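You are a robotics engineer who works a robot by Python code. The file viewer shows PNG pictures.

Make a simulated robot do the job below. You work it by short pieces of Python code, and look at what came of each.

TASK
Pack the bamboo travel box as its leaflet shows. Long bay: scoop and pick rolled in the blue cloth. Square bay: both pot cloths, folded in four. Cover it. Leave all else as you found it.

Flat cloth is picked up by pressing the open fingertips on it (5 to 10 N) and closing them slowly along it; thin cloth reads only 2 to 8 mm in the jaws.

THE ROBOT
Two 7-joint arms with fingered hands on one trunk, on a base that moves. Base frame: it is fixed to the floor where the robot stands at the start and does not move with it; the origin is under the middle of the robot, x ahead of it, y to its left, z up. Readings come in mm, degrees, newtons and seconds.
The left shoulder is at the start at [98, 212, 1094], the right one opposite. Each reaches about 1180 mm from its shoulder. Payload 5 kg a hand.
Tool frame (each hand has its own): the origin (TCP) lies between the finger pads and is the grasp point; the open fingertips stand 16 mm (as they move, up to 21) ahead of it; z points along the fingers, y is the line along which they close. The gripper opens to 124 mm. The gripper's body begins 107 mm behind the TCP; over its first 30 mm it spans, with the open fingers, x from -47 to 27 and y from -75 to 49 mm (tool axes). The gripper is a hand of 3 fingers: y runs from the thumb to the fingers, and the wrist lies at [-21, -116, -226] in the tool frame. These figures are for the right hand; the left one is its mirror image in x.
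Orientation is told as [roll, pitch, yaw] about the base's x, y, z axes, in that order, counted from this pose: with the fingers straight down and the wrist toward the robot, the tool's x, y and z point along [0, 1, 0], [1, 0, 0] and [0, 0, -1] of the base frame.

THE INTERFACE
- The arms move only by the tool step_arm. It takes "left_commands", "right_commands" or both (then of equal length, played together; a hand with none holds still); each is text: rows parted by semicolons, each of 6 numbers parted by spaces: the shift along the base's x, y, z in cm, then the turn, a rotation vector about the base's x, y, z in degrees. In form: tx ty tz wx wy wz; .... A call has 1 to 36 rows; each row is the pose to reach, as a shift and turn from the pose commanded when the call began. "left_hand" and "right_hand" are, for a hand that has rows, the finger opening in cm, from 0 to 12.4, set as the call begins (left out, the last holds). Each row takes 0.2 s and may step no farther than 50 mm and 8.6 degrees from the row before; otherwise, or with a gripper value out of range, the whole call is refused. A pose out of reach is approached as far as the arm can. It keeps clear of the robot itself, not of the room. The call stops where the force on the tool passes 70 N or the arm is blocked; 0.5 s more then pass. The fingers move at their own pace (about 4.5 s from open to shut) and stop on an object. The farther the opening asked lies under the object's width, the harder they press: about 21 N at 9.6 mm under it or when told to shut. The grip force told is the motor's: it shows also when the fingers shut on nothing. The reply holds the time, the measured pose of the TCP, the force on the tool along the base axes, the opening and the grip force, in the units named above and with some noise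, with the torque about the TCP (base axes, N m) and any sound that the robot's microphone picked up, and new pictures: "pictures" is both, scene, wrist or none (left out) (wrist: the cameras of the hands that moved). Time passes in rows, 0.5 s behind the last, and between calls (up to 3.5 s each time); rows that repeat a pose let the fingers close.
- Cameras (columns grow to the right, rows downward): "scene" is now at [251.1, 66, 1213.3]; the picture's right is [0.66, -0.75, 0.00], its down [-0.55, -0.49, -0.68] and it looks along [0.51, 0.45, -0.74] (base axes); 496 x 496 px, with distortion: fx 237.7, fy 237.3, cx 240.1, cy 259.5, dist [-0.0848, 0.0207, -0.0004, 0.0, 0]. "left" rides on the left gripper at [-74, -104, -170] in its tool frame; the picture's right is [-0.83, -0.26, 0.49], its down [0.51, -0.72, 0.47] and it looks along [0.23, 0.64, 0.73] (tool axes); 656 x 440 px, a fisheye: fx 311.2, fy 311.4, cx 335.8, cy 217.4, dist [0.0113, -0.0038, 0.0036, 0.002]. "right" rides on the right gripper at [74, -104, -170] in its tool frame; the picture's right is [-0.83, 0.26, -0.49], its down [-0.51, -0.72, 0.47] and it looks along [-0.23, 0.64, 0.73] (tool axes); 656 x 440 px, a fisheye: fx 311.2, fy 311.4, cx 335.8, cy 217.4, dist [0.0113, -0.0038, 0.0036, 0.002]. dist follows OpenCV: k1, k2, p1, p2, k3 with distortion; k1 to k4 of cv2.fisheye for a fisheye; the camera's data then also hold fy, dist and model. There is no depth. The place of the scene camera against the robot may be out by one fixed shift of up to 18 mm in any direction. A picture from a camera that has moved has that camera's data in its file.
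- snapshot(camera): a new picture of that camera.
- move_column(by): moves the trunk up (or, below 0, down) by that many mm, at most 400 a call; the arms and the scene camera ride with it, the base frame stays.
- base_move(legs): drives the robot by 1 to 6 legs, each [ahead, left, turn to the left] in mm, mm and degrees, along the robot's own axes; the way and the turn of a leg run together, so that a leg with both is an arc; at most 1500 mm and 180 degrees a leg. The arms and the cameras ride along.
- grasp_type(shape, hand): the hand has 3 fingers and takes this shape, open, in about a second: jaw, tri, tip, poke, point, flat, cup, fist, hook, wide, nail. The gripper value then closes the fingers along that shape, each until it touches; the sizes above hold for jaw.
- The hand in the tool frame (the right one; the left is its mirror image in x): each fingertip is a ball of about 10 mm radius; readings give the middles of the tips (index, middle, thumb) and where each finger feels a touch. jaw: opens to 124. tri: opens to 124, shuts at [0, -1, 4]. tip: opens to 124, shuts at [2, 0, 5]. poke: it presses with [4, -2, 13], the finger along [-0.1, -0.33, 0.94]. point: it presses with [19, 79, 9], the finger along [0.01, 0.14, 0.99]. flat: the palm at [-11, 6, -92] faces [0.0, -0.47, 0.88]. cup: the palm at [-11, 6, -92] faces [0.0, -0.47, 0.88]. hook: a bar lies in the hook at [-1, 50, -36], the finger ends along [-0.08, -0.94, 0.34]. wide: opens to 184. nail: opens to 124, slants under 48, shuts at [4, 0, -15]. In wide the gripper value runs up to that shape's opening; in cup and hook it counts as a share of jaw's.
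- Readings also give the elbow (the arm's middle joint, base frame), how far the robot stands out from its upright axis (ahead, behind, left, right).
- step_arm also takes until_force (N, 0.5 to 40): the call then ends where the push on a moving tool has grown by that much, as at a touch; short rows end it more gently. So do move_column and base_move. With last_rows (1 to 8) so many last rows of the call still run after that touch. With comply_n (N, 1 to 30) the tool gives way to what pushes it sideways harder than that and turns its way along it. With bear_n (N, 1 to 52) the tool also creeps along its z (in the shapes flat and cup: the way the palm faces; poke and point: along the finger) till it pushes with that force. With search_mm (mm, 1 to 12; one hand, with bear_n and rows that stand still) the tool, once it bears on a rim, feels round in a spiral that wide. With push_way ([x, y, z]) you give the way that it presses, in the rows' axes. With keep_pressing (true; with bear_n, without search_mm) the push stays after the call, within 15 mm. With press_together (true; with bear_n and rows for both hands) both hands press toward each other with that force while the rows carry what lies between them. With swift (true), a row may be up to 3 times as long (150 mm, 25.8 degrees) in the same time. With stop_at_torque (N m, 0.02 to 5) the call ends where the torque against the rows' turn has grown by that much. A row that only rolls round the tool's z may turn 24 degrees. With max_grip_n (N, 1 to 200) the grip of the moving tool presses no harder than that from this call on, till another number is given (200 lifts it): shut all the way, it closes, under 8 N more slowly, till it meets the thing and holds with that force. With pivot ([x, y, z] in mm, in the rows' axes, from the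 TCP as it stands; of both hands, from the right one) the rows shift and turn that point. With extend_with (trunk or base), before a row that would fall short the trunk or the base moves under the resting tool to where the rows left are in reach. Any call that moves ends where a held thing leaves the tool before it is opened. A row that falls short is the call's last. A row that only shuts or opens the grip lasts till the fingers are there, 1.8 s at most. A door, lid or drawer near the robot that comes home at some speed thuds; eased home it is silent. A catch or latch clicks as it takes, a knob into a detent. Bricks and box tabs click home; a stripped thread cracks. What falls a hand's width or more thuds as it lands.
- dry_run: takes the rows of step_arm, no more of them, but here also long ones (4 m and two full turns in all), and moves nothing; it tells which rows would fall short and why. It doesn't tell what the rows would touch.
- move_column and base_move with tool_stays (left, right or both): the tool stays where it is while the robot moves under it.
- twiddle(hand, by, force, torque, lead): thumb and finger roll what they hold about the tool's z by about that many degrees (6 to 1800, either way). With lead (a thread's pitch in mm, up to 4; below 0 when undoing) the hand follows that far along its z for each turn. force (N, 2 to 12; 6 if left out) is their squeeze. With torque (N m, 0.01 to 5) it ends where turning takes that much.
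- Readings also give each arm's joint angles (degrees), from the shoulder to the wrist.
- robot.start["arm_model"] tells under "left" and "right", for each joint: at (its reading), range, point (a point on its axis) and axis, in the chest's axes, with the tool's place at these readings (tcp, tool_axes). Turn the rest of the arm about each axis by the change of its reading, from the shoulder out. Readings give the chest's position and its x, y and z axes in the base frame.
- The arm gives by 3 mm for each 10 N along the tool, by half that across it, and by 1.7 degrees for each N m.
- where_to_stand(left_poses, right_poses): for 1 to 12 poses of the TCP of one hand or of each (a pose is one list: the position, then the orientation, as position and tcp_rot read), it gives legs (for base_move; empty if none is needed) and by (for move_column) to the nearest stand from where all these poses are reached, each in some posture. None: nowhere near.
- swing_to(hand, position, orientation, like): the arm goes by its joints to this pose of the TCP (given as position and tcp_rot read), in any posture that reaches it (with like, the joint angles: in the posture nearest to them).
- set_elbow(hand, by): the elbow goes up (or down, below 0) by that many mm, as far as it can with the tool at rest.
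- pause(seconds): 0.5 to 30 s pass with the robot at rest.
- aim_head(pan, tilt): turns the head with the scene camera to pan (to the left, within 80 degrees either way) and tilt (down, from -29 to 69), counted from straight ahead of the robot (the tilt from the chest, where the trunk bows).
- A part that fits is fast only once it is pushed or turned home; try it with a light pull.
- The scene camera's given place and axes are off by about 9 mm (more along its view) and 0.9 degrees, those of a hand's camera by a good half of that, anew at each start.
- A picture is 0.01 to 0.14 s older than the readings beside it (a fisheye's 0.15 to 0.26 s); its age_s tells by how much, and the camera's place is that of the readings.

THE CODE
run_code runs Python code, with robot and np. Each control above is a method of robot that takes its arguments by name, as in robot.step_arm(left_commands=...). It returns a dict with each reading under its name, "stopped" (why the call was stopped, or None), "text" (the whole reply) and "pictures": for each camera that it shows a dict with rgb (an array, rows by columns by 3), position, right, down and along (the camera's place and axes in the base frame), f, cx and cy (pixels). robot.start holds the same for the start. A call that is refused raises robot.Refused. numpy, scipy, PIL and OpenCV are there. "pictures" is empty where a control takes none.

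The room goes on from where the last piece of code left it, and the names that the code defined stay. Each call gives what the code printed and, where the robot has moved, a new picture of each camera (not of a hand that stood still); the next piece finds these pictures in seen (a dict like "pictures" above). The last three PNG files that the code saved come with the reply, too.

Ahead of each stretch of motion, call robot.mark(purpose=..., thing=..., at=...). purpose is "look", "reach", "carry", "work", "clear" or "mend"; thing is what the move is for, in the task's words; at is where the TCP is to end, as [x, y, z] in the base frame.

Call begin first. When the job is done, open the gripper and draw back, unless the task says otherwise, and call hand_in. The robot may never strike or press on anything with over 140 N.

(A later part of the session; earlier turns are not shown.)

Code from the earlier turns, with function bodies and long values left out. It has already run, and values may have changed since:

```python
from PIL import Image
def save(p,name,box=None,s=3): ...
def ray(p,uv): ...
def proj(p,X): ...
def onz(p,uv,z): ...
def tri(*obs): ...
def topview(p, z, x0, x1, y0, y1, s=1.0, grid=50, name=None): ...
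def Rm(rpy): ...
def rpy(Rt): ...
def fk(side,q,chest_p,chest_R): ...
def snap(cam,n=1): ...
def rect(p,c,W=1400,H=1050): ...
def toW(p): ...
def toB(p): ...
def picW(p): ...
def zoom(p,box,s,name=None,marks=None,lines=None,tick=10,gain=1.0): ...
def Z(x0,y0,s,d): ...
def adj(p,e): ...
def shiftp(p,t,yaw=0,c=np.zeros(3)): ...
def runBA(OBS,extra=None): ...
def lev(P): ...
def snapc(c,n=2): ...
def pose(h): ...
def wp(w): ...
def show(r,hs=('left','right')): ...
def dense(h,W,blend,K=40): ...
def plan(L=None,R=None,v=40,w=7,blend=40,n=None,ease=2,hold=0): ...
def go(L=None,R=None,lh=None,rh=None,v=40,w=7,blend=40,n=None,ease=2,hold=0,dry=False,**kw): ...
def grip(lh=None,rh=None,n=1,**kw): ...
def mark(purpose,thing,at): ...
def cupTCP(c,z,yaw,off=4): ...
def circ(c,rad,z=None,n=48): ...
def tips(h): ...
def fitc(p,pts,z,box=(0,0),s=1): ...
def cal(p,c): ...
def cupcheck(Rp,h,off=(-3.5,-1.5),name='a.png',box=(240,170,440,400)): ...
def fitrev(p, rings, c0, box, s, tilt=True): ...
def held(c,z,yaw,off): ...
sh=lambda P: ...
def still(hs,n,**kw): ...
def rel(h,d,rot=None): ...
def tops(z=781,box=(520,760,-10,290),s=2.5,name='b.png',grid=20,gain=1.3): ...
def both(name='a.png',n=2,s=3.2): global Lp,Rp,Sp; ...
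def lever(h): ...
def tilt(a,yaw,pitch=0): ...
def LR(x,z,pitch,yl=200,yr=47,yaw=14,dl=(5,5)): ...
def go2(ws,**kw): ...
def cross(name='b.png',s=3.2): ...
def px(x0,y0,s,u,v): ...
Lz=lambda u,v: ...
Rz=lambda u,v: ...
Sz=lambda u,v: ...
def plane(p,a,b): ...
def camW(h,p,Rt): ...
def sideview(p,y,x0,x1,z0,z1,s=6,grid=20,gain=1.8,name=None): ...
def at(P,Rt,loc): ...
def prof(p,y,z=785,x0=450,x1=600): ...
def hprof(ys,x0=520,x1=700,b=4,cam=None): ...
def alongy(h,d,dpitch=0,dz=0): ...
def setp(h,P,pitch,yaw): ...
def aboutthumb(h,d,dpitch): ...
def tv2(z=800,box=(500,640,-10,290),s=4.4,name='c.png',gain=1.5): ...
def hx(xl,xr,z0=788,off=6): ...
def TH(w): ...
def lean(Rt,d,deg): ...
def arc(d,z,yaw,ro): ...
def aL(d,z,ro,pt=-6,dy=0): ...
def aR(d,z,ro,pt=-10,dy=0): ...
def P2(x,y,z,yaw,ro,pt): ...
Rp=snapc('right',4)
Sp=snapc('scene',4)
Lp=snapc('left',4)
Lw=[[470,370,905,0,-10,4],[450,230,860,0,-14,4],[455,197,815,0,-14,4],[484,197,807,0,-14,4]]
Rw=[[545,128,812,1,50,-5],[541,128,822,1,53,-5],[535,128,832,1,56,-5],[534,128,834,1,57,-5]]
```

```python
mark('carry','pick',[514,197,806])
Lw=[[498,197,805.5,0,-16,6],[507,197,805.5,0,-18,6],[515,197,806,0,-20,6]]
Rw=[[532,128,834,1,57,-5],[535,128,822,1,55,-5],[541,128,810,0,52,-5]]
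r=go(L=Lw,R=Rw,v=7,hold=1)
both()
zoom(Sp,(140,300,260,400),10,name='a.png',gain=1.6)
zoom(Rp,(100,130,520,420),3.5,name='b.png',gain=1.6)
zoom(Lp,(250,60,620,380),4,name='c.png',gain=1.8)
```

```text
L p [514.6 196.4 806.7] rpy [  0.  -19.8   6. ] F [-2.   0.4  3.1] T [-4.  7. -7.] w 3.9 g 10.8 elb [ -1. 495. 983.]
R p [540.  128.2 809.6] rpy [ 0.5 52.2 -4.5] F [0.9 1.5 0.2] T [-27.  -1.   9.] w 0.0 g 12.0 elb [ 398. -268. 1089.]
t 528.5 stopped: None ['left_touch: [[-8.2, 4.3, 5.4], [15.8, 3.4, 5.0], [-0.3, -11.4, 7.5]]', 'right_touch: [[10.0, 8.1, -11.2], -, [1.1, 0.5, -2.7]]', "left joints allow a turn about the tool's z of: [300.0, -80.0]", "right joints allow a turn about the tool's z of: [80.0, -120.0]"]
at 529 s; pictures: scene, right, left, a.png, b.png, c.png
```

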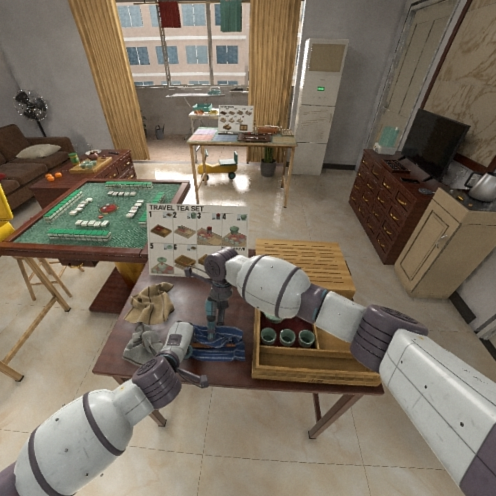

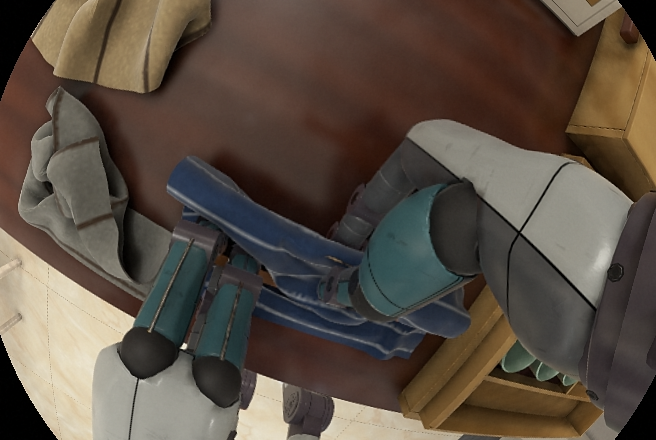

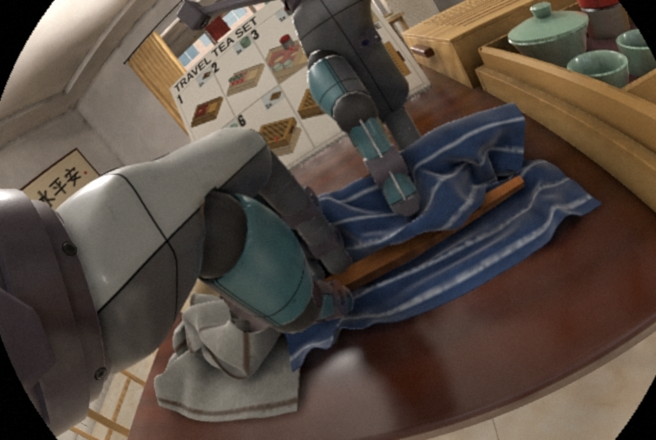

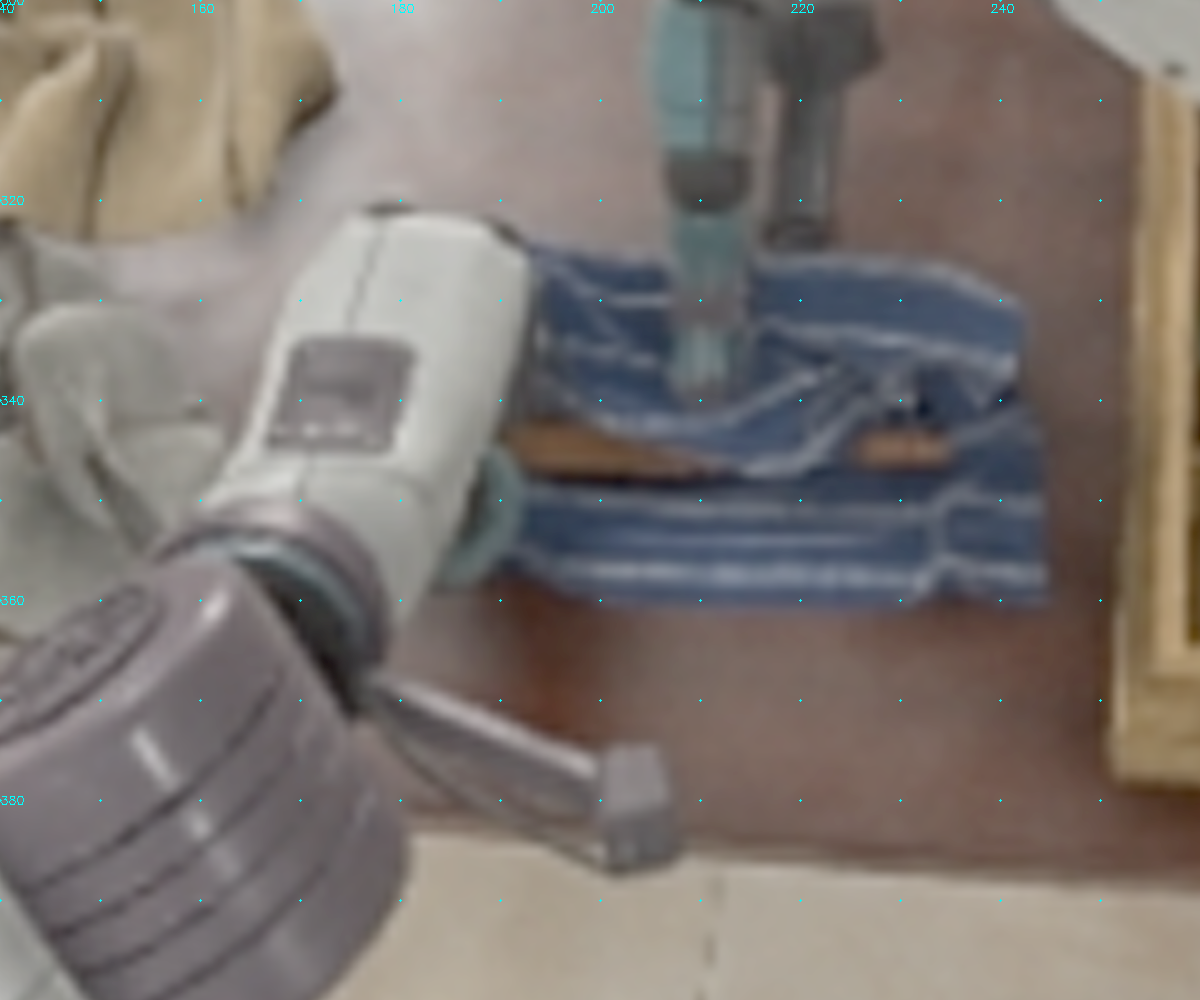

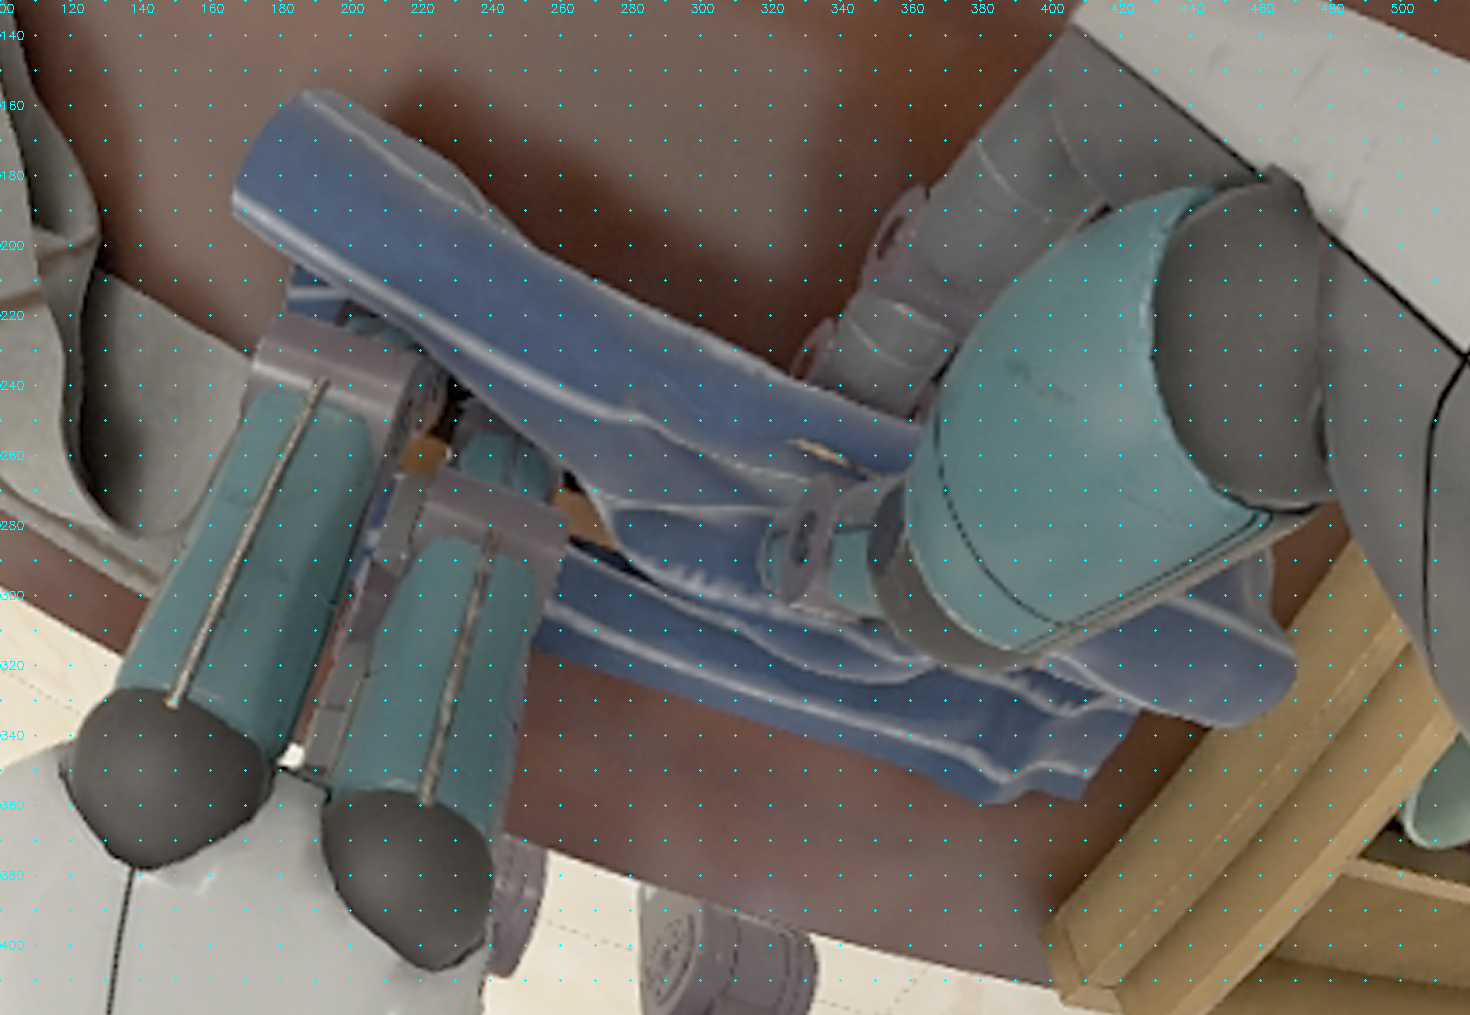

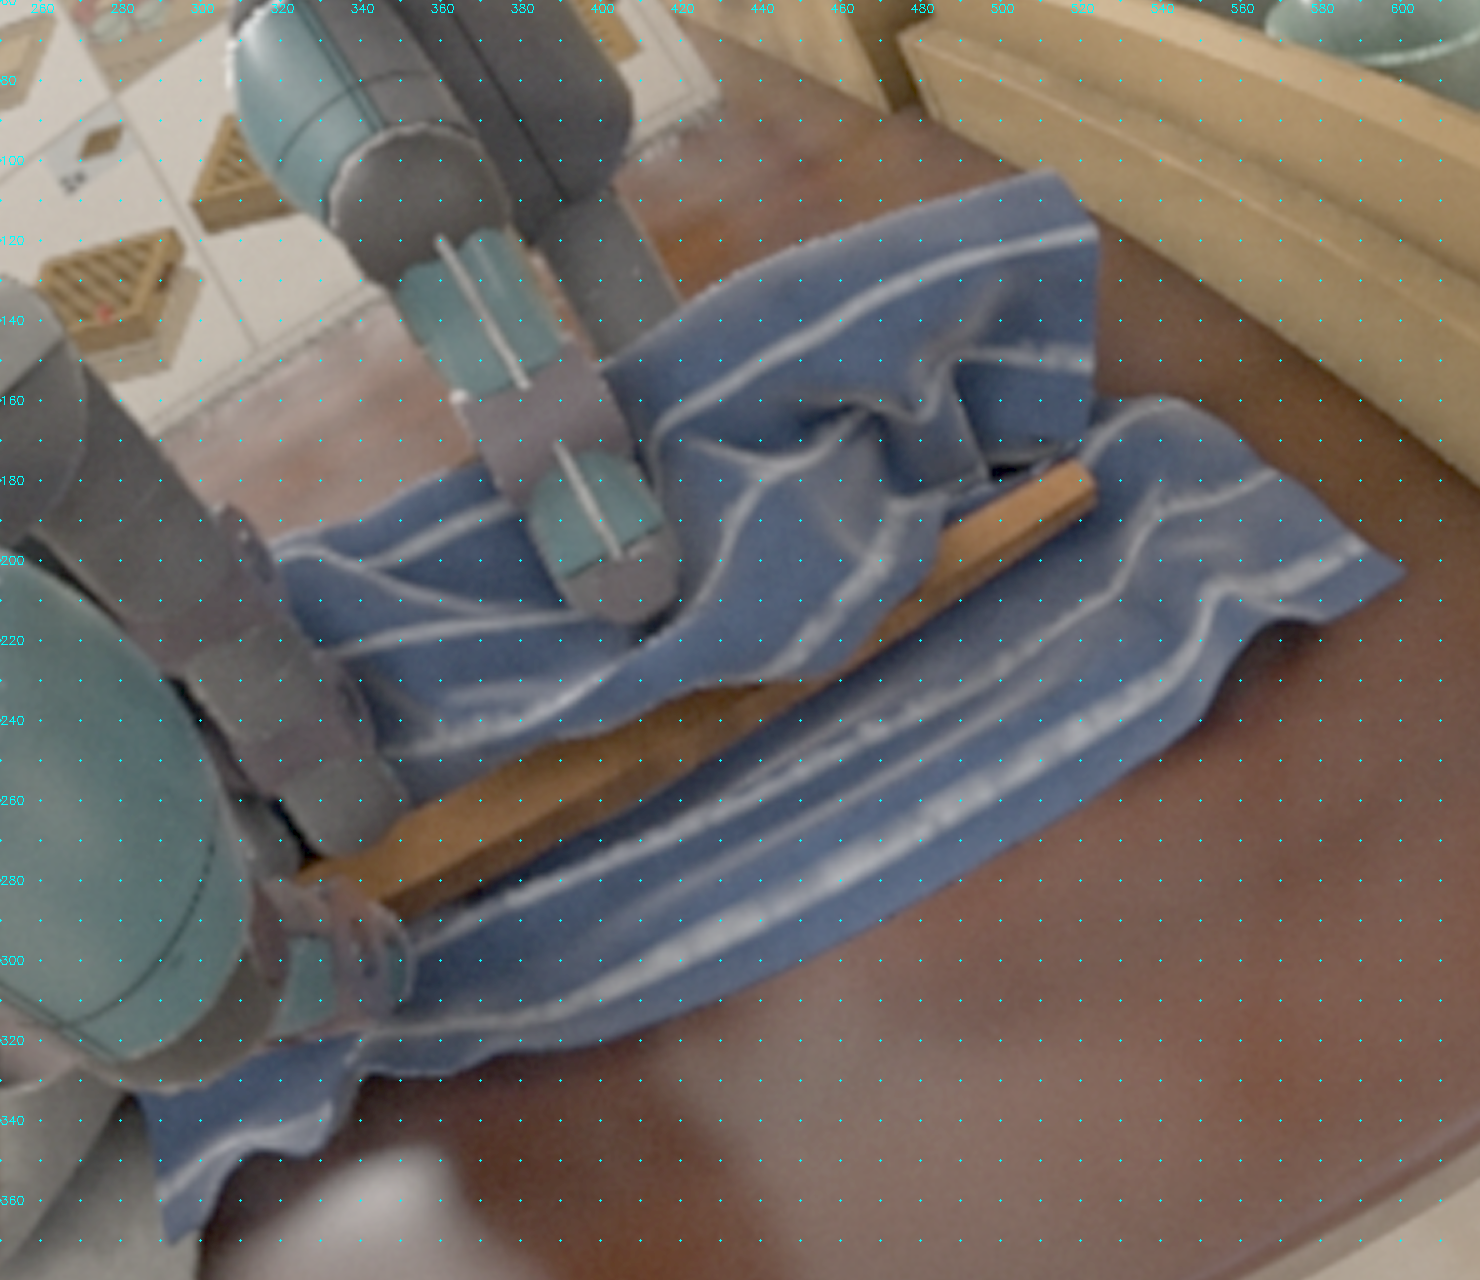

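```python
Lw=[[514,196.5,811,0,-18,6],[526,196.5,810.5,0,-18,6],[540,196.5,810.5,0,-18,6]]
Rw=[[543,128,810,0,52,-4],[554,128,808,0,51,-3],[566,128,806,0,50,-3]]
r=go(L=Lw,R=Rw,v=8,hold=1)
both()
zoom(Sp,(140,300,260,400),10,name='a.png',gain=1.6)
zoom(Rp,(100,130,520,420),3.5,name='b.png',gain=1.6)
zoom(Lp,(250,60,620,380),4,name='c.png',gain=1.8)
```

```text
L p [539.8 197.1 808.9] rpy [  0.1 -18.3   6. ] F [-0.4 -0.2  0.2] T [ 2.  3. -1.] w 3.9 g 9.8 elb [ 26. 492. 981.]
R p [566.8 128.1 806.7] rpy [ 0.  50.1 -2.9] F [0.8 1.8 0. ] T [-28.   1.  11.] w 0.0 g 14.7 elb [ 406. -253. 1098.]
t 530.2 stopped: None ['left_touch: [[-8.1, 3.6, 5.0], [14.9, 3.9, 5.2], [1.2, -8.1, 4.6]]', 'right_touch: [-, -, [0.9, 0.0, -3.0]]', "left joints allow a turn about the tool's z of: [300.0, -140.0]", "right joints allow a turn about the tool's z of: [70.0, -110.0]"]
at 530 s; pictures: scene, right, left, a.png, b.png, c.png
```

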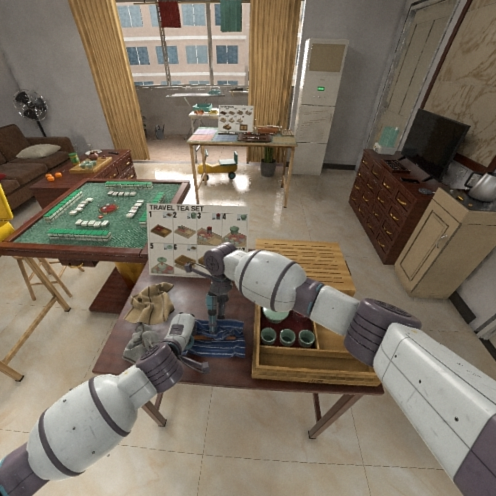

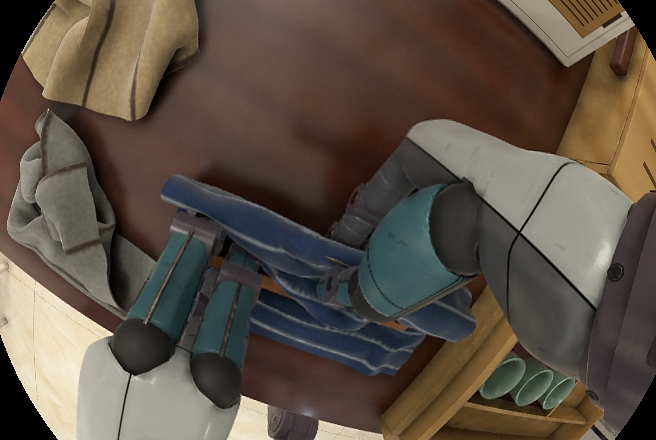

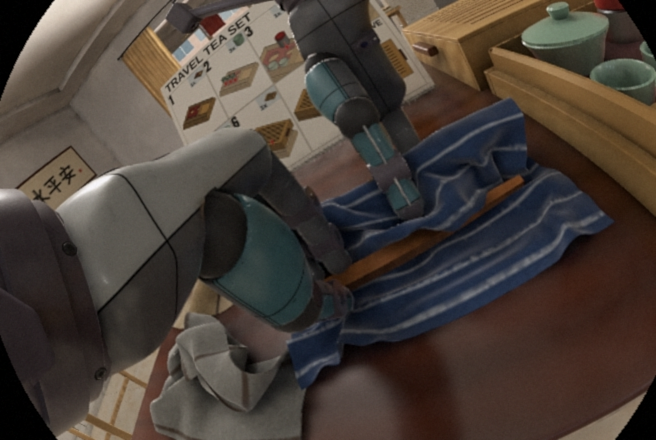

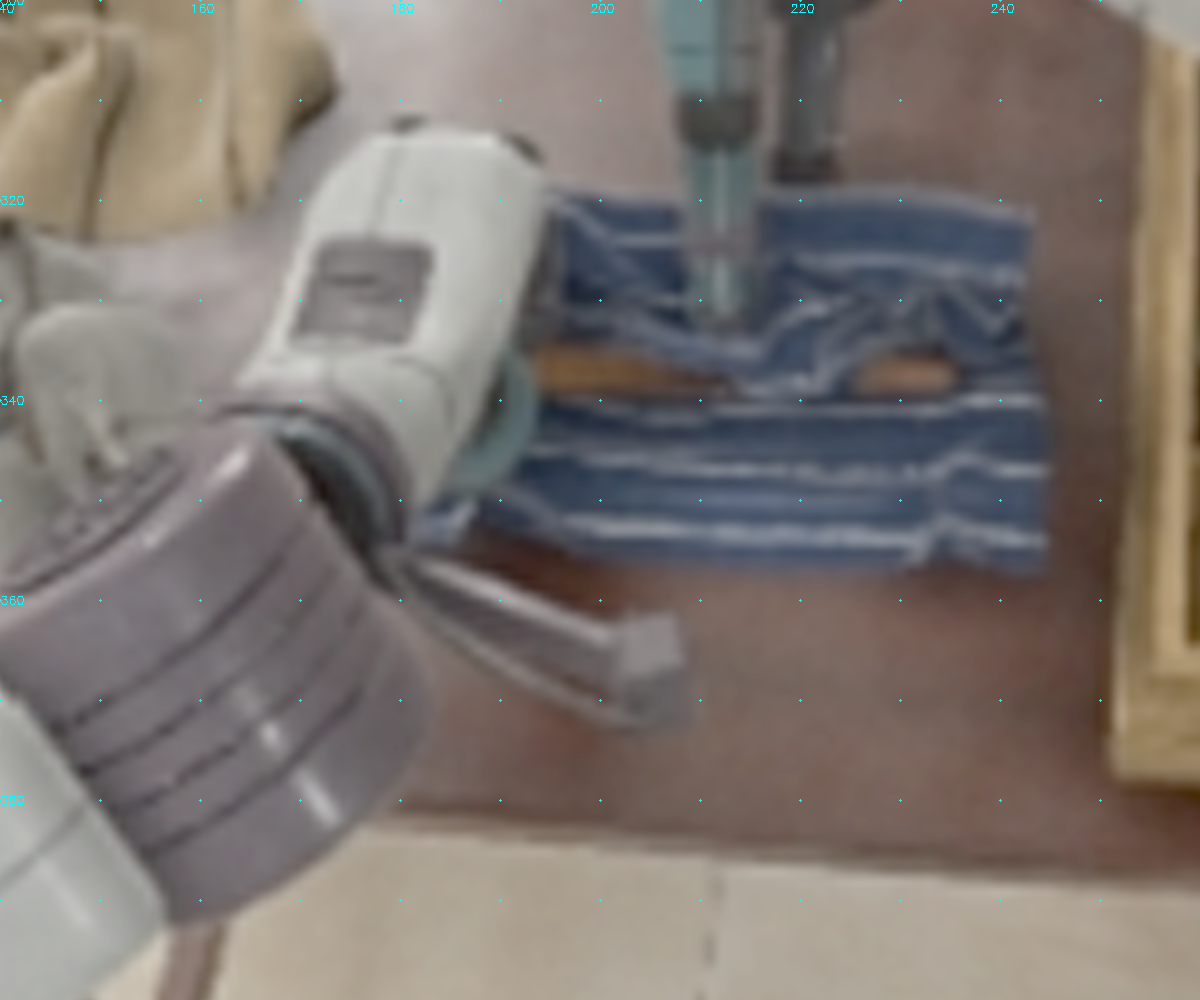

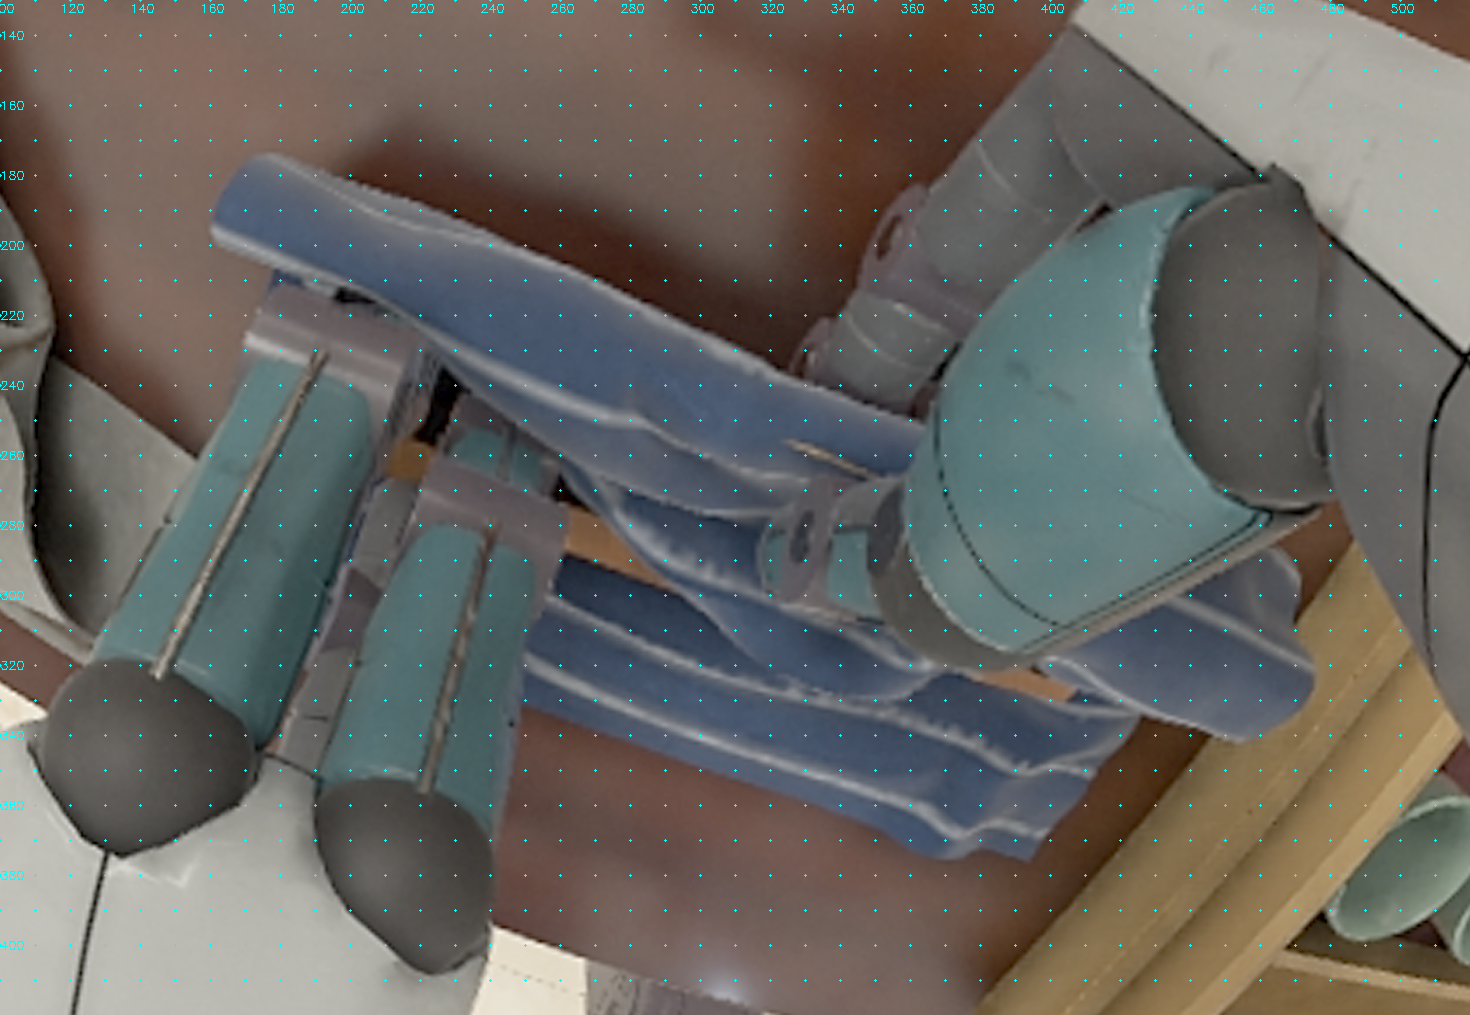

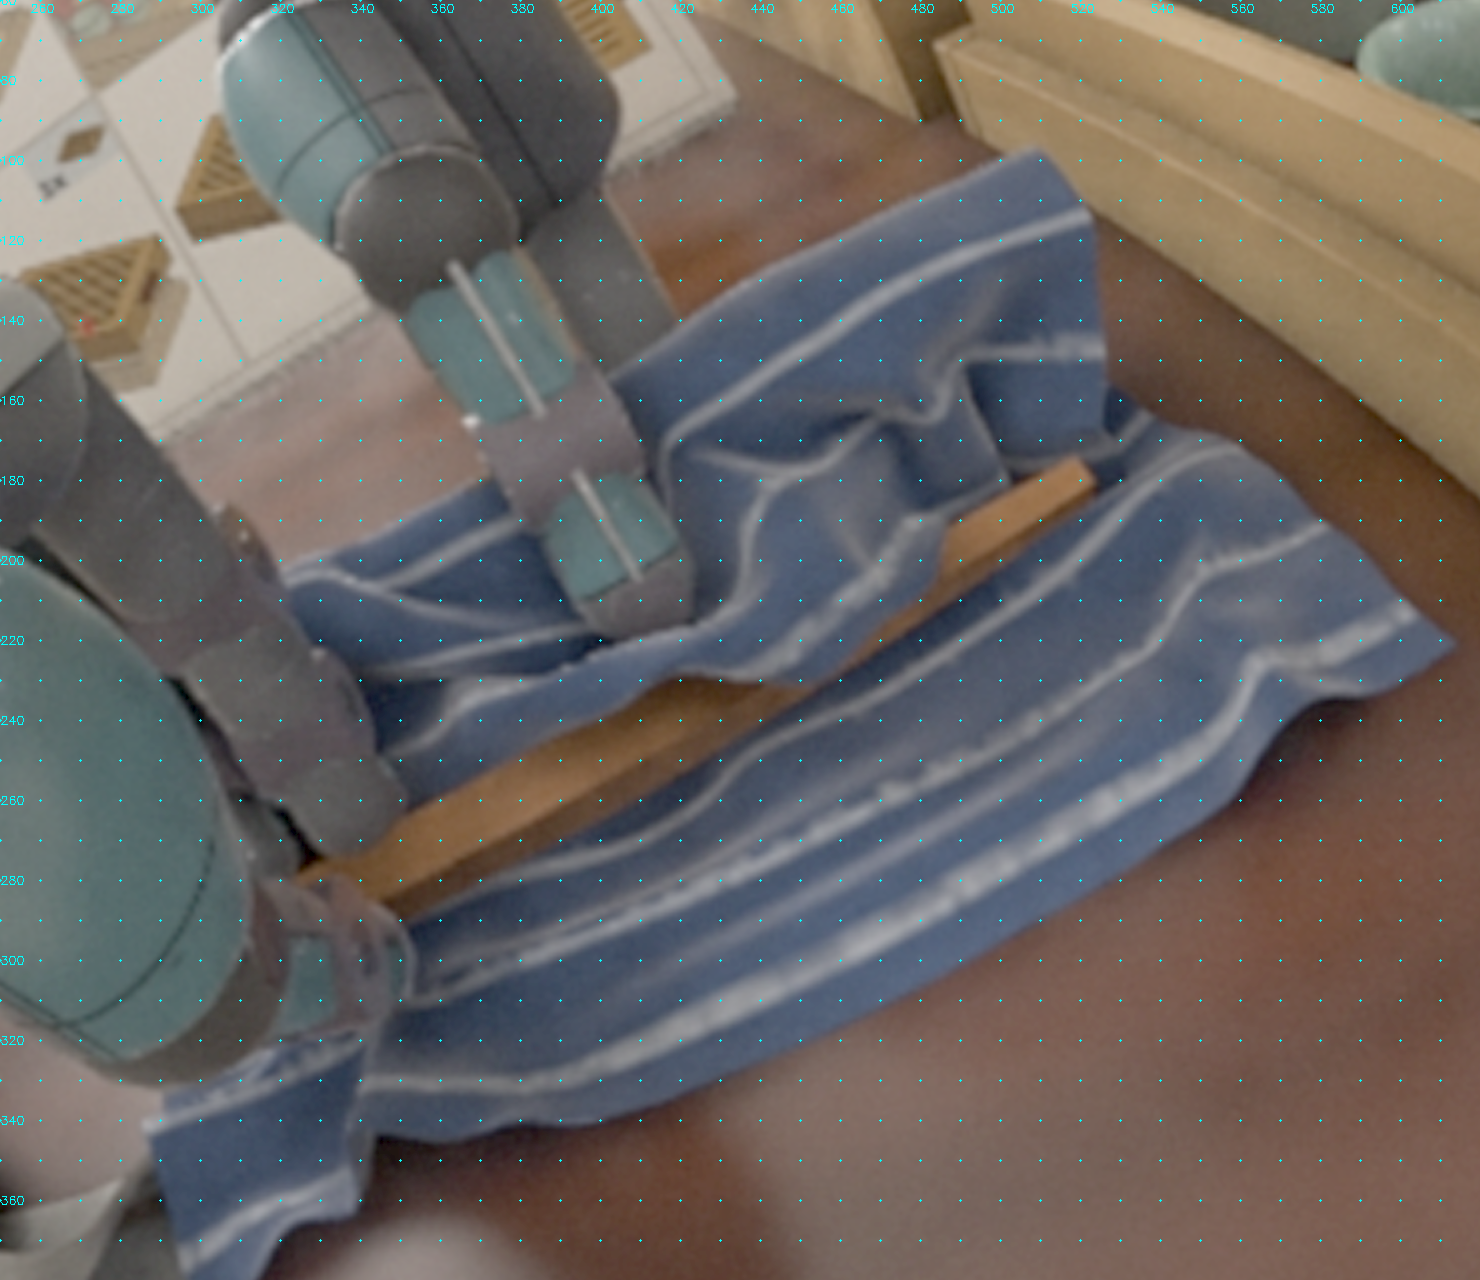

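```python
mark('clear','blue cloth with scoop',[640,110,880])
r=still(['left'],2,bear_n=4,push_way=[0,0,-1],keep_pressing=True)
r=go(R=[[562,128,816,0,44,-3],[563,128,817,0,40,-3]],n=6,ease=0.5,rh=28)
r=go(R=[[580,128,816,0,40,-3],[602,128,822,0,38,-3],[630,120,860,0,36,-3],[640,105,885,0,36,-3]],v=[7,9,22,22],hold=1)
both()
zoom(Sp,(140,290,260,390),10,name='a.png',gain=1.6)
zoom(Rp,(100,200,520,440),3.5,name='b.png',gain=1.6)
zoom(Lp,(250,60,620,380),4,name='c.png',gain=1.8)
```

```text
L p [540.  197.  807.2] rpy [  0.1 -18.4   6. ] F [-0.3  0.3  0.4] T [-3.  4. -8.] w 3.9 g 9.7 elb [ 24. 491. 981.]
t 531.2 stopped: None ['left_touch: [[-9.4, 3.9, 3.8], [14.9, 3.4, 4.6], [1.1, -8.1, 4.9]]', 'right_touch: [-, -, [1.2, 0.2, -3.3]]', "left joints allow a turn about the tool's z of: [300.0, -140.0]"]
R p [562.7 128.1 816.7] rpy [ 0.  39.9 -2.6] F [0.3 1.4 0.2] T [-24.   2.   7.] w 28.3 g 0.1 elb [ 405. -283. 1102.]
t 532.7 stopped: None ['left_touch: [[-10.3, 3.8, 4.5], [15.2, 3.3, 5.2], [-0.2, -11.3, 7.4]]', "right joints allow a turn about the tool's z of: [90.0, -130.0]"]
R p [639.5 104.3 885.1] rpy [-0.2 36.  -3.3] F [0.2 1.5 0.4] T [-28.   1.   5.] w 28.3 g 0.0 elb [ 432. -286. 1148.]
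t 535.4 stopped: None ['left_touch: [[-8.8, 4.1, 5.3], [14.8, 3.9, 5.5], [0.3, -10.9, 7.9]]', "right joints allow a turn about the tool's z of: [90.0, -120.0]"]
at 535 s; pictures: scene, right, left, a.png, b.png, c.png
```

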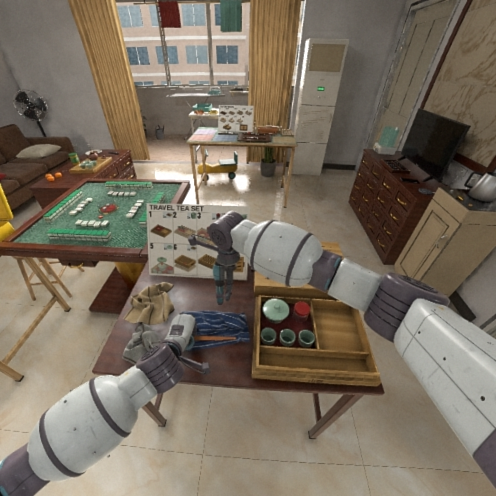

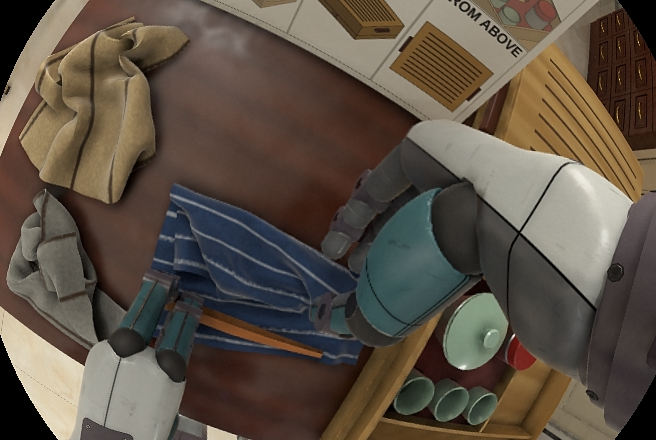

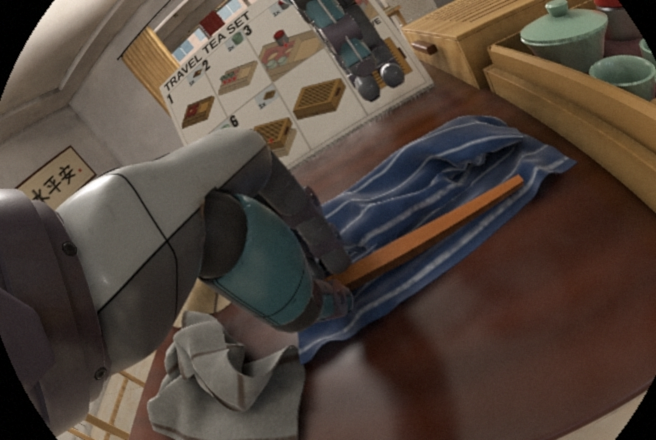

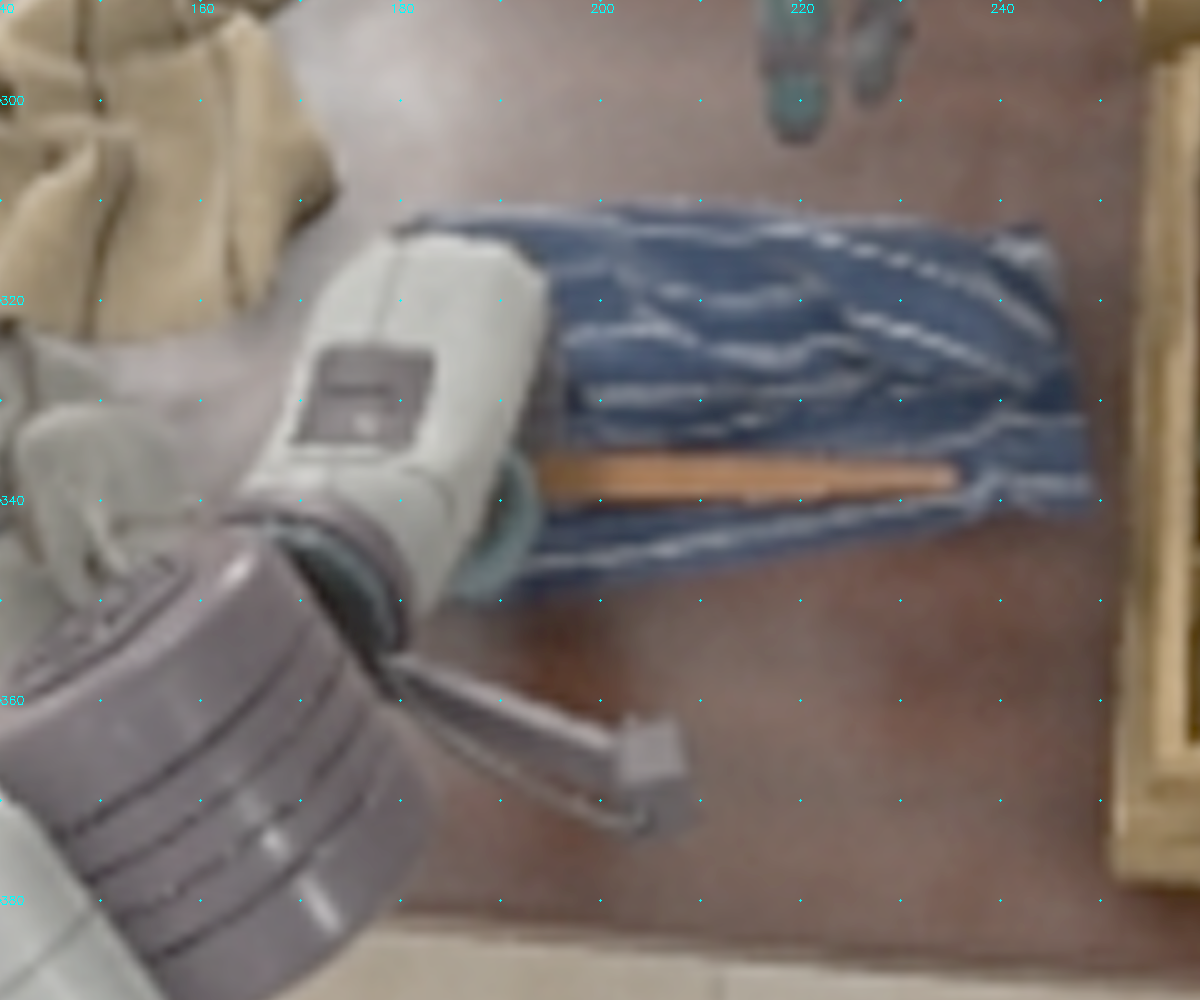

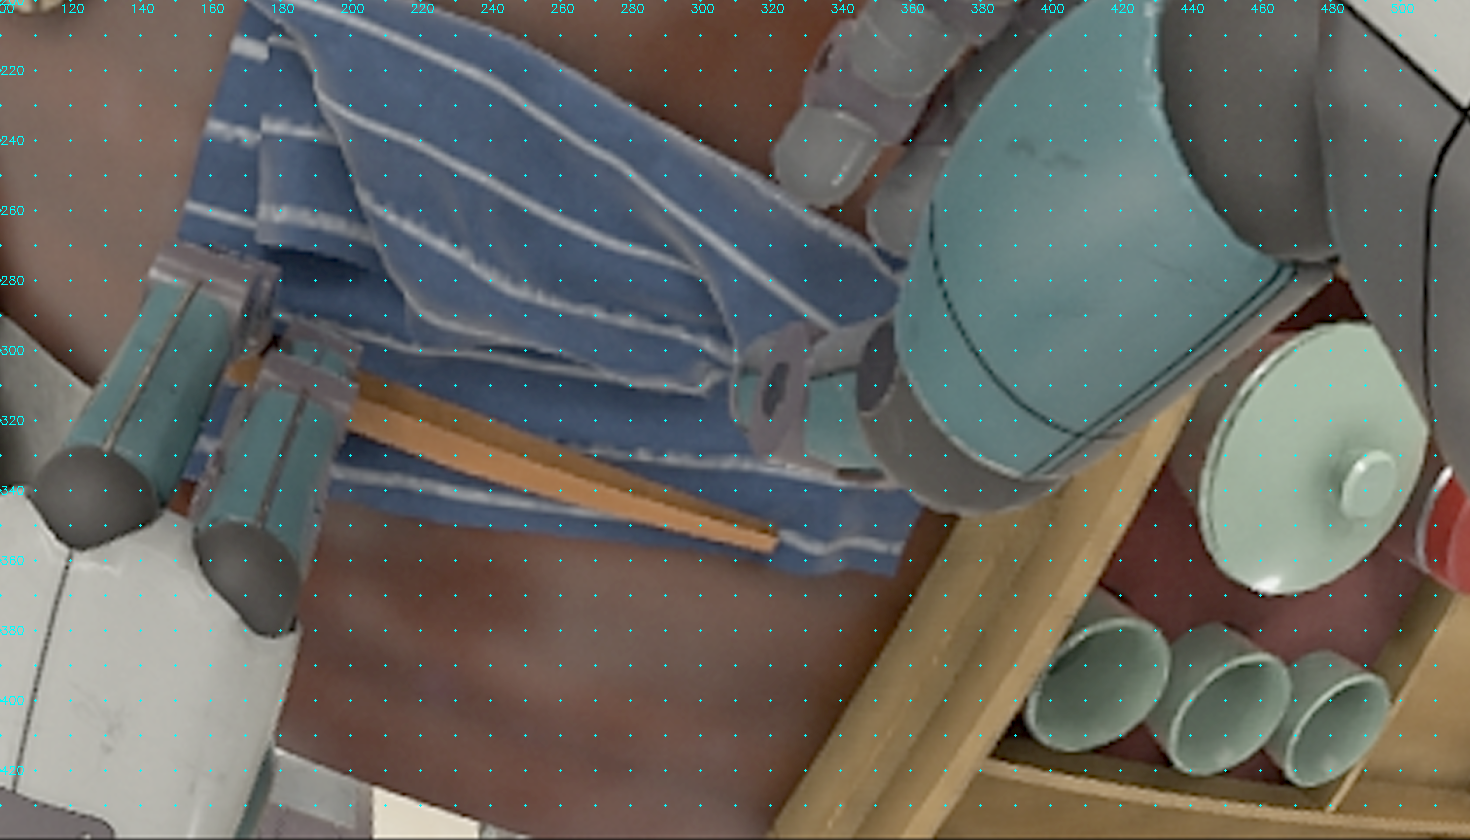

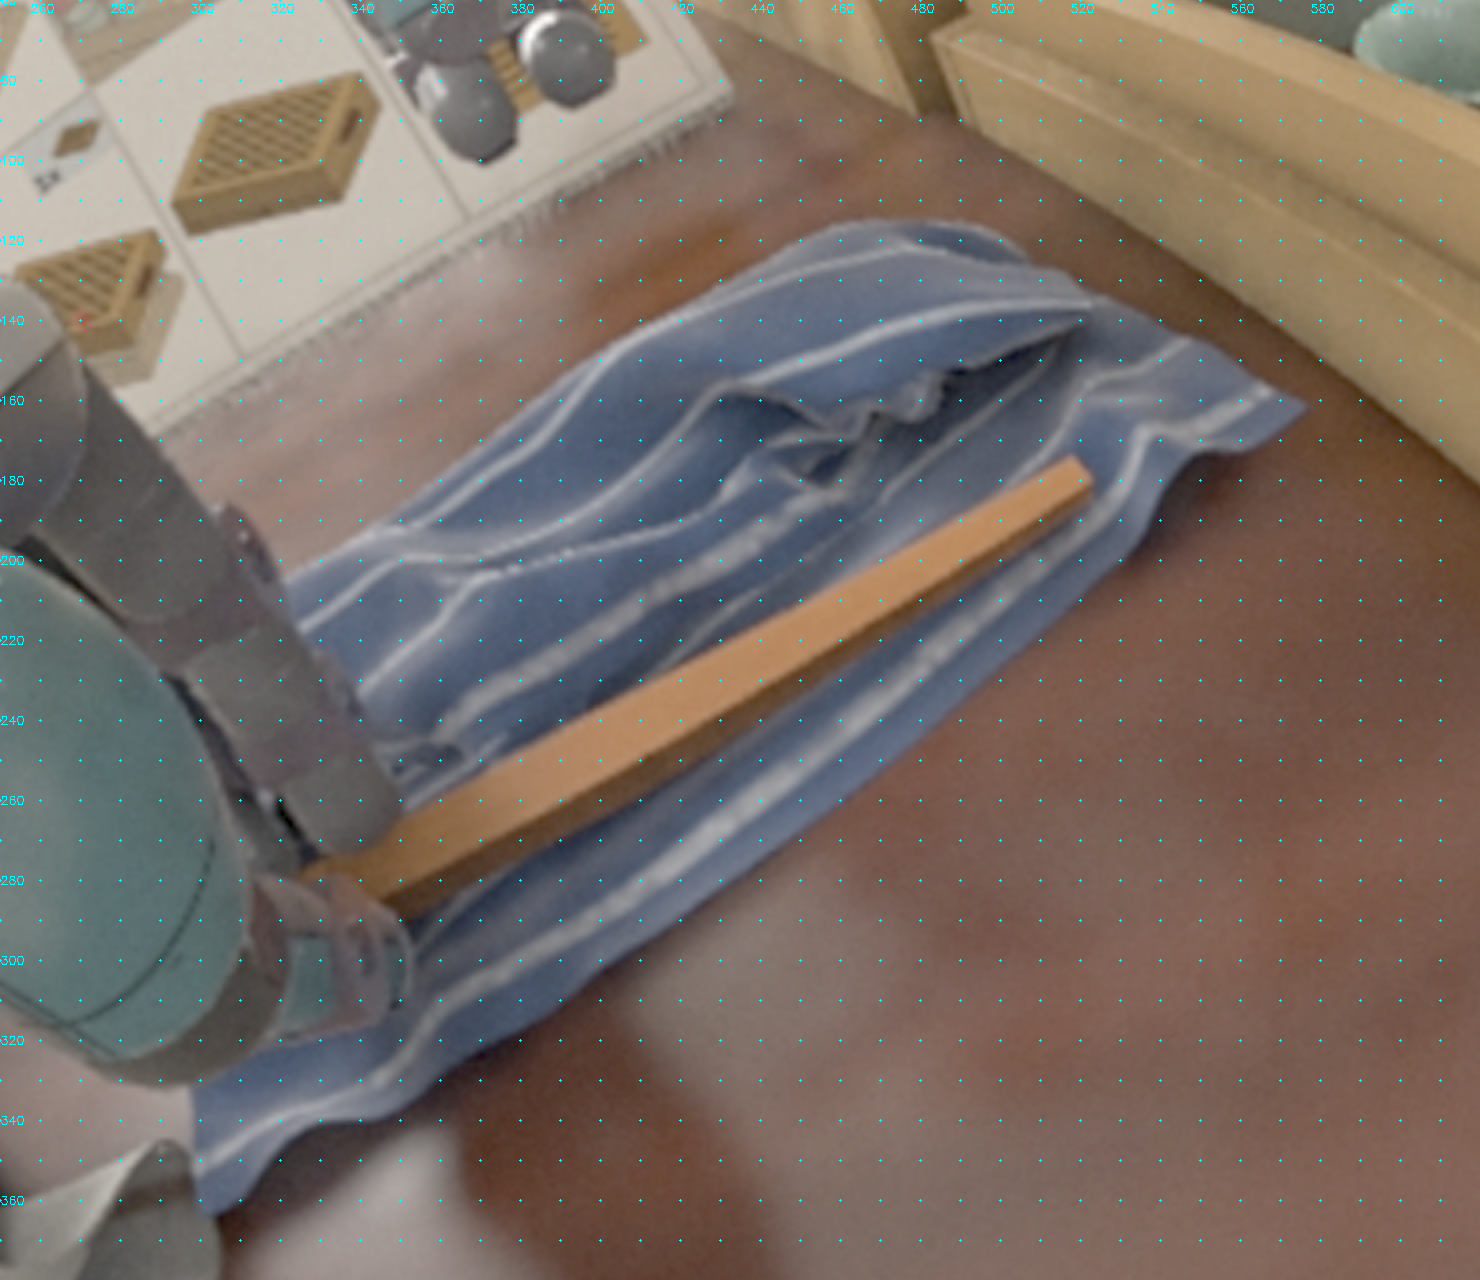

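```python
tv2(795,(470,680,-20,290),4.2,name='c.png',gain=1.8)
im=topview(Sp,795,470,680,-20,290,4.2,grid=20); Image.fromarray((255*(im/255.)**(1/1.8)).astype(np.uint8)).save('b.png')
print(tri((Lp,(433,157)),(Sp,(225,321))),tri((Lp,(350,194)),(Rp,(218,289))),tri((Lp,(455,183)),(Rp,(303,312))))
```

```text
(array([607.2,  92.9, 808.9]), array([3., 3.])) (array([580.7, 167.5, 830.9]), array([6.4, 6.4])) (array([583.2,  89.9, 795.7]), array([1., 1.]))
at 535 s; pictures: c.png, b.png
```

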